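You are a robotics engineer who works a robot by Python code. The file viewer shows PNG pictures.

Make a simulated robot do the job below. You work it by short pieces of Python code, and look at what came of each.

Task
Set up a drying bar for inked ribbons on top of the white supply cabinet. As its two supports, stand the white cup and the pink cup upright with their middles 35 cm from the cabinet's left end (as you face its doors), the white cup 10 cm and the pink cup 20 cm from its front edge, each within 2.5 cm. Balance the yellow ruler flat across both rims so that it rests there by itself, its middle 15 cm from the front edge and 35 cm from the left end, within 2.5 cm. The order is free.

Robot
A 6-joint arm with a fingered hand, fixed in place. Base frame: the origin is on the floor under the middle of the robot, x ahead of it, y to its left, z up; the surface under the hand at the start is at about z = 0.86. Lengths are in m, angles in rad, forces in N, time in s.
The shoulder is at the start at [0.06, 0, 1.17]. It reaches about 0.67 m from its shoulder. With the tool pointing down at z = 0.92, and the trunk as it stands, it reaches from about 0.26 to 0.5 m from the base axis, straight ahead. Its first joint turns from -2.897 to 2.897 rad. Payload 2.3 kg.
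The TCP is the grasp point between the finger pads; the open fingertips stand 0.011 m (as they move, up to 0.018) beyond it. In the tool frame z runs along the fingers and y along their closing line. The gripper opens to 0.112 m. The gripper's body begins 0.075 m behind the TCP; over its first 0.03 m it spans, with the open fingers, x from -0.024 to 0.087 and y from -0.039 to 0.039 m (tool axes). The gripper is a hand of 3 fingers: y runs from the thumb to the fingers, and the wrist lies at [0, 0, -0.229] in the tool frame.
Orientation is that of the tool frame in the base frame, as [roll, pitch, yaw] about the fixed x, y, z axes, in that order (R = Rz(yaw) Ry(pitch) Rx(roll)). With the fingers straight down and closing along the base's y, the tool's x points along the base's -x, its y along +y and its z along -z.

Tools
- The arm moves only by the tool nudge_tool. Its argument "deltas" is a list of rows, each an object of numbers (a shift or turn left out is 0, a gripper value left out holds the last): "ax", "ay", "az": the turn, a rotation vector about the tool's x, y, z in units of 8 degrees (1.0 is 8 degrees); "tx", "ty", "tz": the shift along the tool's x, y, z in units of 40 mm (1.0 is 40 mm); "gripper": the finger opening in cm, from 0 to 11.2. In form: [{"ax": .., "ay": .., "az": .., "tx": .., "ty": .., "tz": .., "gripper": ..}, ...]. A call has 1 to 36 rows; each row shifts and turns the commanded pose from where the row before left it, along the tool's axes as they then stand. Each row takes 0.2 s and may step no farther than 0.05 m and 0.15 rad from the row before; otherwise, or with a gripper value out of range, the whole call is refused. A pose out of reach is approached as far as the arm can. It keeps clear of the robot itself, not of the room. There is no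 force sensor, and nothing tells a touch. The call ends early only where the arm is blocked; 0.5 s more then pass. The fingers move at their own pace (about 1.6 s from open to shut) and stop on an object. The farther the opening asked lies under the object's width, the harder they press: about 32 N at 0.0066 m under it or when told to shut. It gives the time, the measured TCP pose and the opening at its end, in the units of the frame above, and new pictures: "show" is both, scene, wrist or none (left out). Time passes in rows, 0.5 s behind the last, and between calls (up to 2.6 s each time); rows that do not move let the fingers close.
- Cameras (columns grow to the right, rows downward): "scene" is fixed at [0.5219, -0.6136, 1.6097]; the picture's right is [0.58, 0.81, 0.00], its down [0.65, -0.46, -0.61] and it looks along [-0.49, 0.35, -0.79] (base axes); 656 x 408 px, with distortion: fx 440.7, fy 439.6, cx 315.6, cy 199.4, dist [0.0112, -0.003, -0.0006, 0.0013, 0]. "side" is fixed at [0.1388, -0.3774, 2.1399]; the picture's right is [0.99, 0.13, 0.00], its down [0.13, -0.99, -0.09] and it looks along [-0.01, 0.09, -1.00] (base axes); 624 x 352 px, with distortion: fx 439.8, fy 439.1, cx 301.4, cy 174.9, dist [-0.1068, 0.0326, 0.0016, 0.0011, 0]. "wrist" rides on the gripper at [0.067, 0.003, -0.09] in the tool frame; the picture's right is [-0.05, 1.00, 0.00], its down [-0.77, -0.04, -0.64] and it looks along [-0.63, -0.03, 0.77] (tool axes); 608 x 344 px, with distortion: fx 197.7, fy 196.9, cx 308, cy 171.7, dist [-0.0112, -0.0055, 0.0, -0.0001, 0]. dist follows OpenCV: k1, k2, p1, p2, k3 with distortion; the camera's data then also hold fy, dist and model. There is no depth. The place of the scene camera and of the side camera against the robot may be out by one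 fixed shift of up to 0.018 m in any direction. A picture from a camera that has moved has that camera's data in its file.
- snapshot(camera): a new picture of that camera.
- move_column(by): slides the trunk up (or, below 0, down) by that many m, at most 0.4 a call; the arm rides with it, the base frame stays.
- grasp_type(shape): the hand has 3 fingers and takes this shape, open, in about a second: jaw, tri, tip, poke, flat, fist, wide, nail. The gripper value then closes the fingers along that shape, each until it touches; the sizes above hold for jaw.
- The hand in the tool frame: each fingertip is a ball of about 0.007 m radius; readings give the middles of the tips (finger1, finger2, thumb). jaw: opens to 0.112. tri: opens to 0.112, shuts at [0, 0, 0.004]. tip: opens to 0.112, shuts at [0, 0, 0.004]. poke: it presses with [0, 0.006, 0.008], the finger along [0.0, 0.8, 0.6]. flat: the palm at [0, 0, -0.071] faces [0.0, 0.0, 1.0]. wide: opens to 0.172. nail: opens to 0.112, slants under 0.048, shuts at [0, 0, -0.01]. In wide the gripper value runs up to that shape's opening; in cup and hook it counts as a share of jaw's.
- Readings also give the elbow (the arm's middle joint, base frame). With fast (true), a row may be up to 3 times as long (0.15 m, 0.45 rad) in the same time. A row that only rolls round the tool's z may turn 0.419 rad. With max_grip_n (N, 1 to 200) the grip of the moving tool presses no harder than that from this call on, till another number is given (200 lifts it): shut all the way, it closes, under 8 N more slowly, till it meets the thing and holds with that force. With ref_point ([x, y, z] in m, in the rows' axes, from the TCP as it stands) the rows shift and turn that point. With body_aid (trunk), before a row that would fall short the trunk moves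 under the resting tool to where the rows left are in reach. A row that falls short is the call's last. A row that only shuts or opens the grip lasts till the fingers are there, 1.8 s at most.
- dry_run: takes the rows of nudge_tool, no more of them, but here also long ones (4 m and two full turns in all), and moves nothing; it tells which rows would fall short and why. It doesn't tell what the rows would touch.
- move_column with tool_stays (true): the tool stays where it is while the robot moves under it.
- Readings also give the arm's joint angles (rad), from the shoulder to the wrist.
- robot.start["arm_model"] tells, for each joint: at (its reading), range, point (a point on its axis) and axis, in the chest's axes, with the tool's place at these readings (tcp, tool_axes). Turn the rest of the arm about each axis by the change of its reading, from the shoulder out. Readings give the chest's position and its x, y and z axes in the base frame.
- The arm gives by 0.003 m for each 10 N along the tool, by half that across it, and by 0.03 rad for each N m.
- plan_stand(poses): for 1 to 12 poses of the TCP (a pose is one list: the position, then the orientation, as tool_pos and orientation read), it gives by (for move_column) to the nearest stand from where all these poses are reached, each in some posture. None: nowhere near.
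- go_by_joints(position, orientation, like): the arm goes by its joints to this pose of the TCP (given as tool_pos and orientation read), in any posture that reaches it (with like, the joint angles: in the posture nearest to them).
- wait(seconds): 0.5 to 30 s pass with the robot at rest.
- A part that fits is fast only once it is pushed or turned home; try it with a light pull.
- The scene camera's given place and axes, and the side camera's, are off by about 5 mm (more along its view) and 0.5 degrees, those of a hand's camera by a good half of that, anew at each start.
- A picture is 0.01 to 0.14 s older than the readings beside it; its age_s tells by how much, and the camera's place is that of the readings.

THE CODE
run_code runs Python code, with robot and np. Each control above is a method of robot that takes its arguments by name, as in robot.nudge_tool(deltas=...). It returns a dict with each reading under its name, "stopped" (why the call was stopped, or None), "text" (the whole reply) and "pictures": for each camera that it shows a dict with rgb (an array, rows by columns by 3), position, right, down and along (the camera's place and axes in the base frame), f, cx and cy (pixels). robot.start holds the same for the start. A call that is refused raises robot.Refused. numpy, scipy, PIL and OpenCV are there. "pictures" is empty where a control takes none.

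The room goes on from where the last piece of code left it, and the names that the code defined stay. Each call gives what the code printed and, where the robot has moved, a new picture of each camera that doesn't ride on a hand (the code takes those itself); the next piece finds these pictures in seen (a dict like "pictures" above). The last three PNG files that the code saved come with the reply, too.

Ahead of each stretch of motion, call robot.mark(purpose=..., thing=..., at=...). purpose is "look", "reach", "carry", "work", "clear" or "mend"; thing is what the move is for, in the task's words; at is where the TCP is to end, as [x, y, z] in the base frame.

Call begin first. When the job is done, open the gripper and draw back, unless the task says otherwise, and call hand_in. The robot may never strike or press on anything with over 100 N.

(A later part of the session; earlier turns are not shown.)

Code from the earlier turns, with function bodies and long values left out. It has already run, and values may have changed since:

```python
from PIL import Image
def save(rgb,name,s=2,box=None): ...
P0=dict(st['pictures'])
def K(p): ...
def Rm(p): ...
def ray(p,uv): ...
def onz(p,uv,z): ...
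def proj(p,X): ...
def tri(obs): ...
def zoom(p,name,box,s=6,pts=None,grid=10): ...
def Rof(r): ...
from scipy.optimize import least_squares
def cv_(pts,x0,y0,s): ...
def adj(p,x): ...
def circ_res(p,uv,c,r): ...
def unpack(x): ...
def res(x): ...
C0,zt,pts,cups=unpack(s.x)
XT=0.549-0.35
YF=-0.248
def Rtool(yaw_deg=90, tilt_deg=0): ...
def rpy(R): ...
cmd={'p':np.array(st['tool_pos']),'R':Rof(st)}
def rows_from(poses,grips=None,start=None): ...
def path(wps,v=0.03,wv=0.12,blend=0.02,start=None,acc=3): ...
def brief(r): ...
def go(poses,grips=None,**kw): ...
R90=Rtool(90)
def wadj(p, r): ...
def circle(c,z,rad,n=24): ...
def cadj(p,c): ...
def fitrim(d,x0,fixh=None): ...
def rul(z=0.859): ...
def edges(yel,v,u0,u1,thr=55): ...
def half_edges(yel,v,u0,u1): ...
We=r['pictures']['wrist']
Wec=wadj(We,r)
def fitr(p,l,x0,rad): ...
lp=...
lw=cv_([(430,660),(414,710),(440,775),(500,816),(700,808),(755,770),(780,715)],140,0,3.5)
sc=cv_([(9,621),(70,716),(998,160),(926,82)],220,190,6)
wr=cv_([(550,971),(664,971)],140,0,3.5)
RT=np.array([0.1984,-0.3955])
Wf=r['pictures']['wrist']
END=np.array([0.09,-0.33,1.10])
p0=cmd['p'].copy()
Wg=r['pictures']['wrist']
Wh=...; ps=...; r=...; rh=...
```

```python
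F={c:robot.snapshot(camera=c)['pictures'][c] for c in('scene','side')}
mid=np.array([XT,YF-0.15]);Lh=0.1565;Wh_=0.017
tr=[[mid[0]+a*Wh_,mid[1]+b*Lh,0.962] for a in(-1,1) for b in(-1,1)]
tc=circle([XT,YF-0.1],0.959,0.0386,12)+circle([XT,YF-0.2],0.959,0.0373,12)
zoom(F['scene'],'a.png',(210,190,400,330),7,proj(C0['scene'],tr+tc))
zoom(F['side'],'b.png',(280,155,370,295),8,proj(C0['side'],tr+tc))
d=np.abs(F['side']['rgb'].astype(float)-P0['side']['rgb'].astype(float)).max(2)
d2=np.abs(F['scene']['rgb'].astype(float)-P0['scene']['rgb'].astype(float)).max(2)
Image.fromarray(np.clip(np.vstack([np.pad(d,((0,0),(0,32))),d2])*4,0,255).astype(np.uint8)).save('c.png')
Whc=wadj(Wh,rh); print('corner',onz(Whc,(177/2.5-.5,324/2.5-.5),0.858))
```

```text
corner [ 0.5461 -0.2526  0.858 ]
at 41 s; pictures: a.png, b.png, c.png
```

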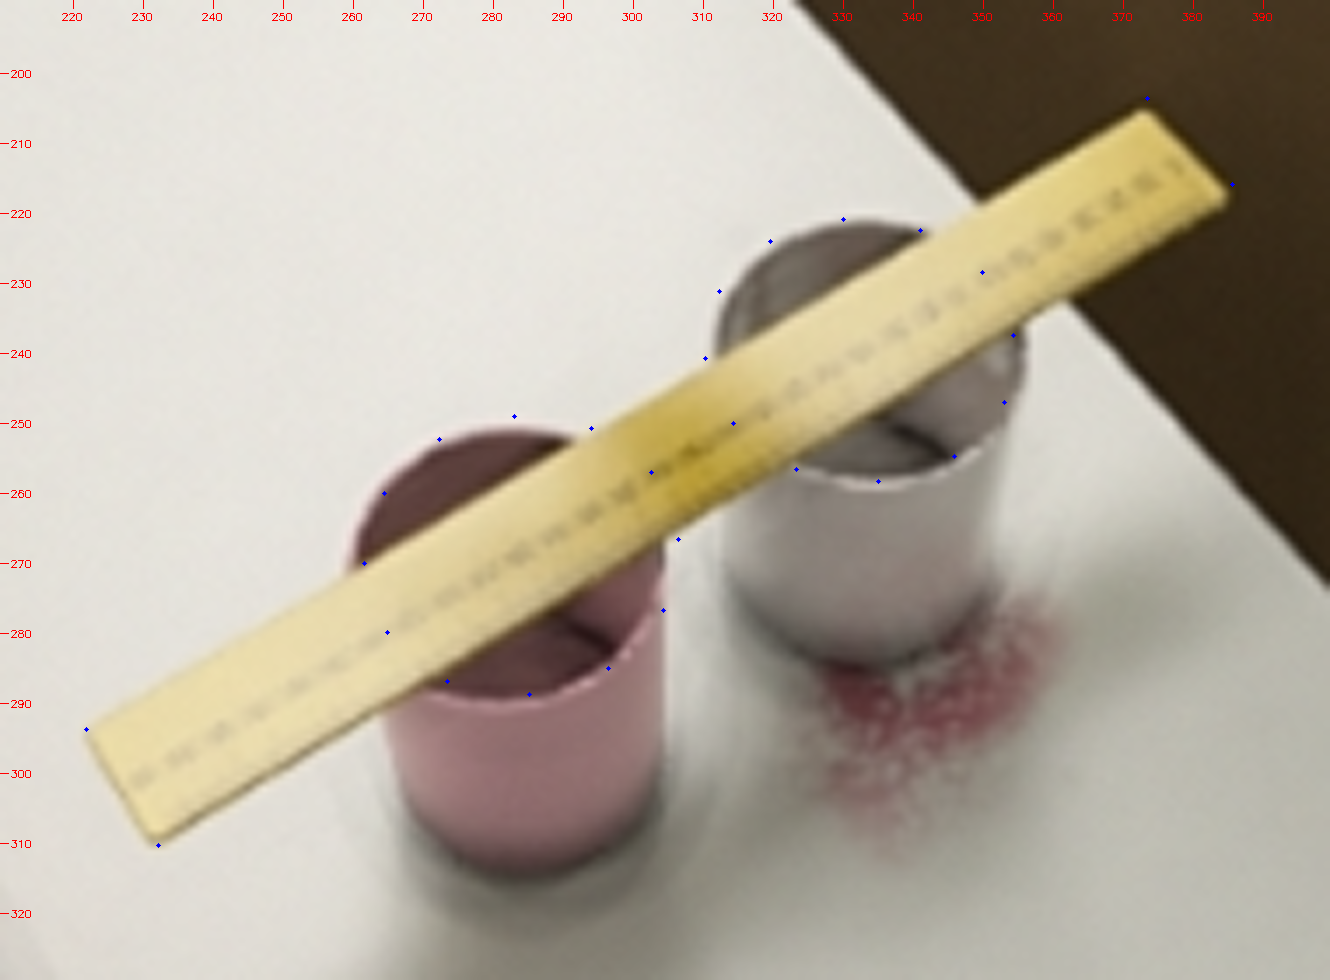

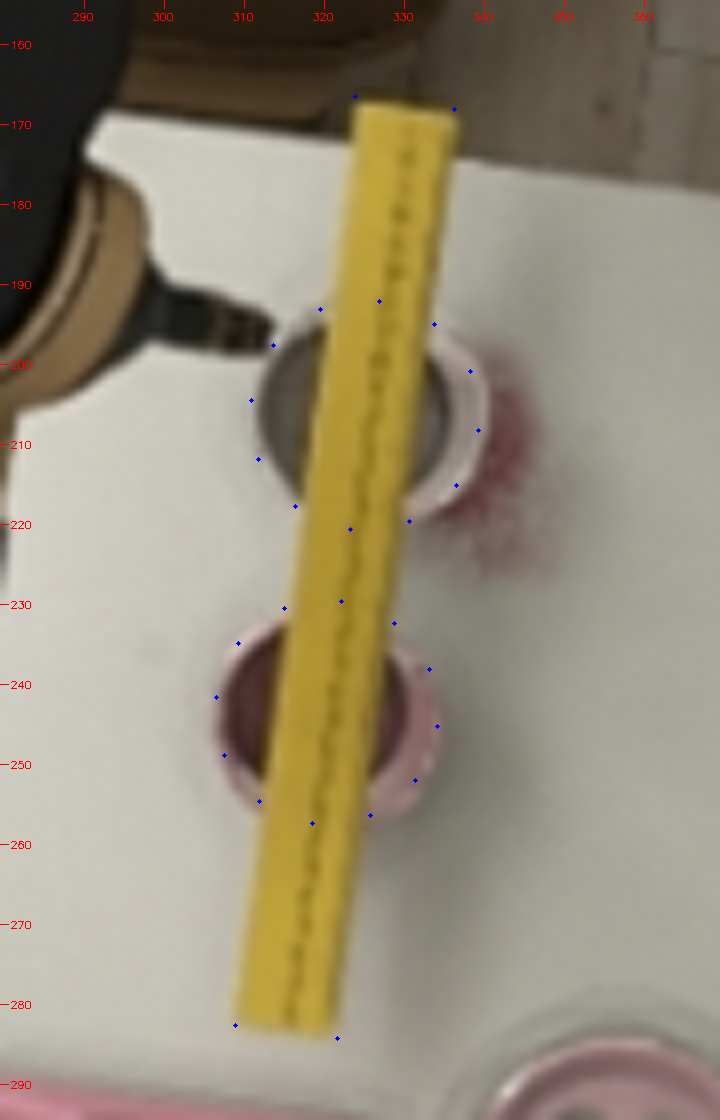

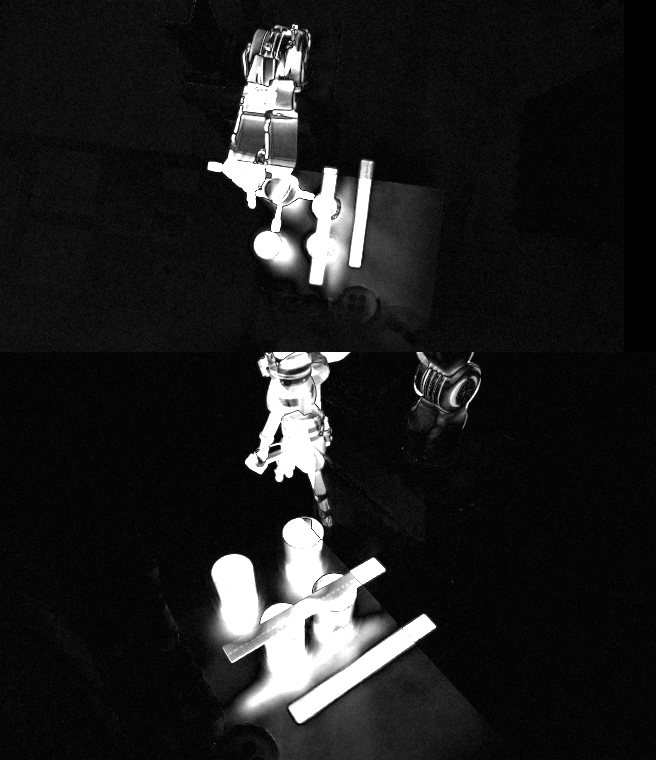

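Request:
hand_in()

```text
Handed in.
```

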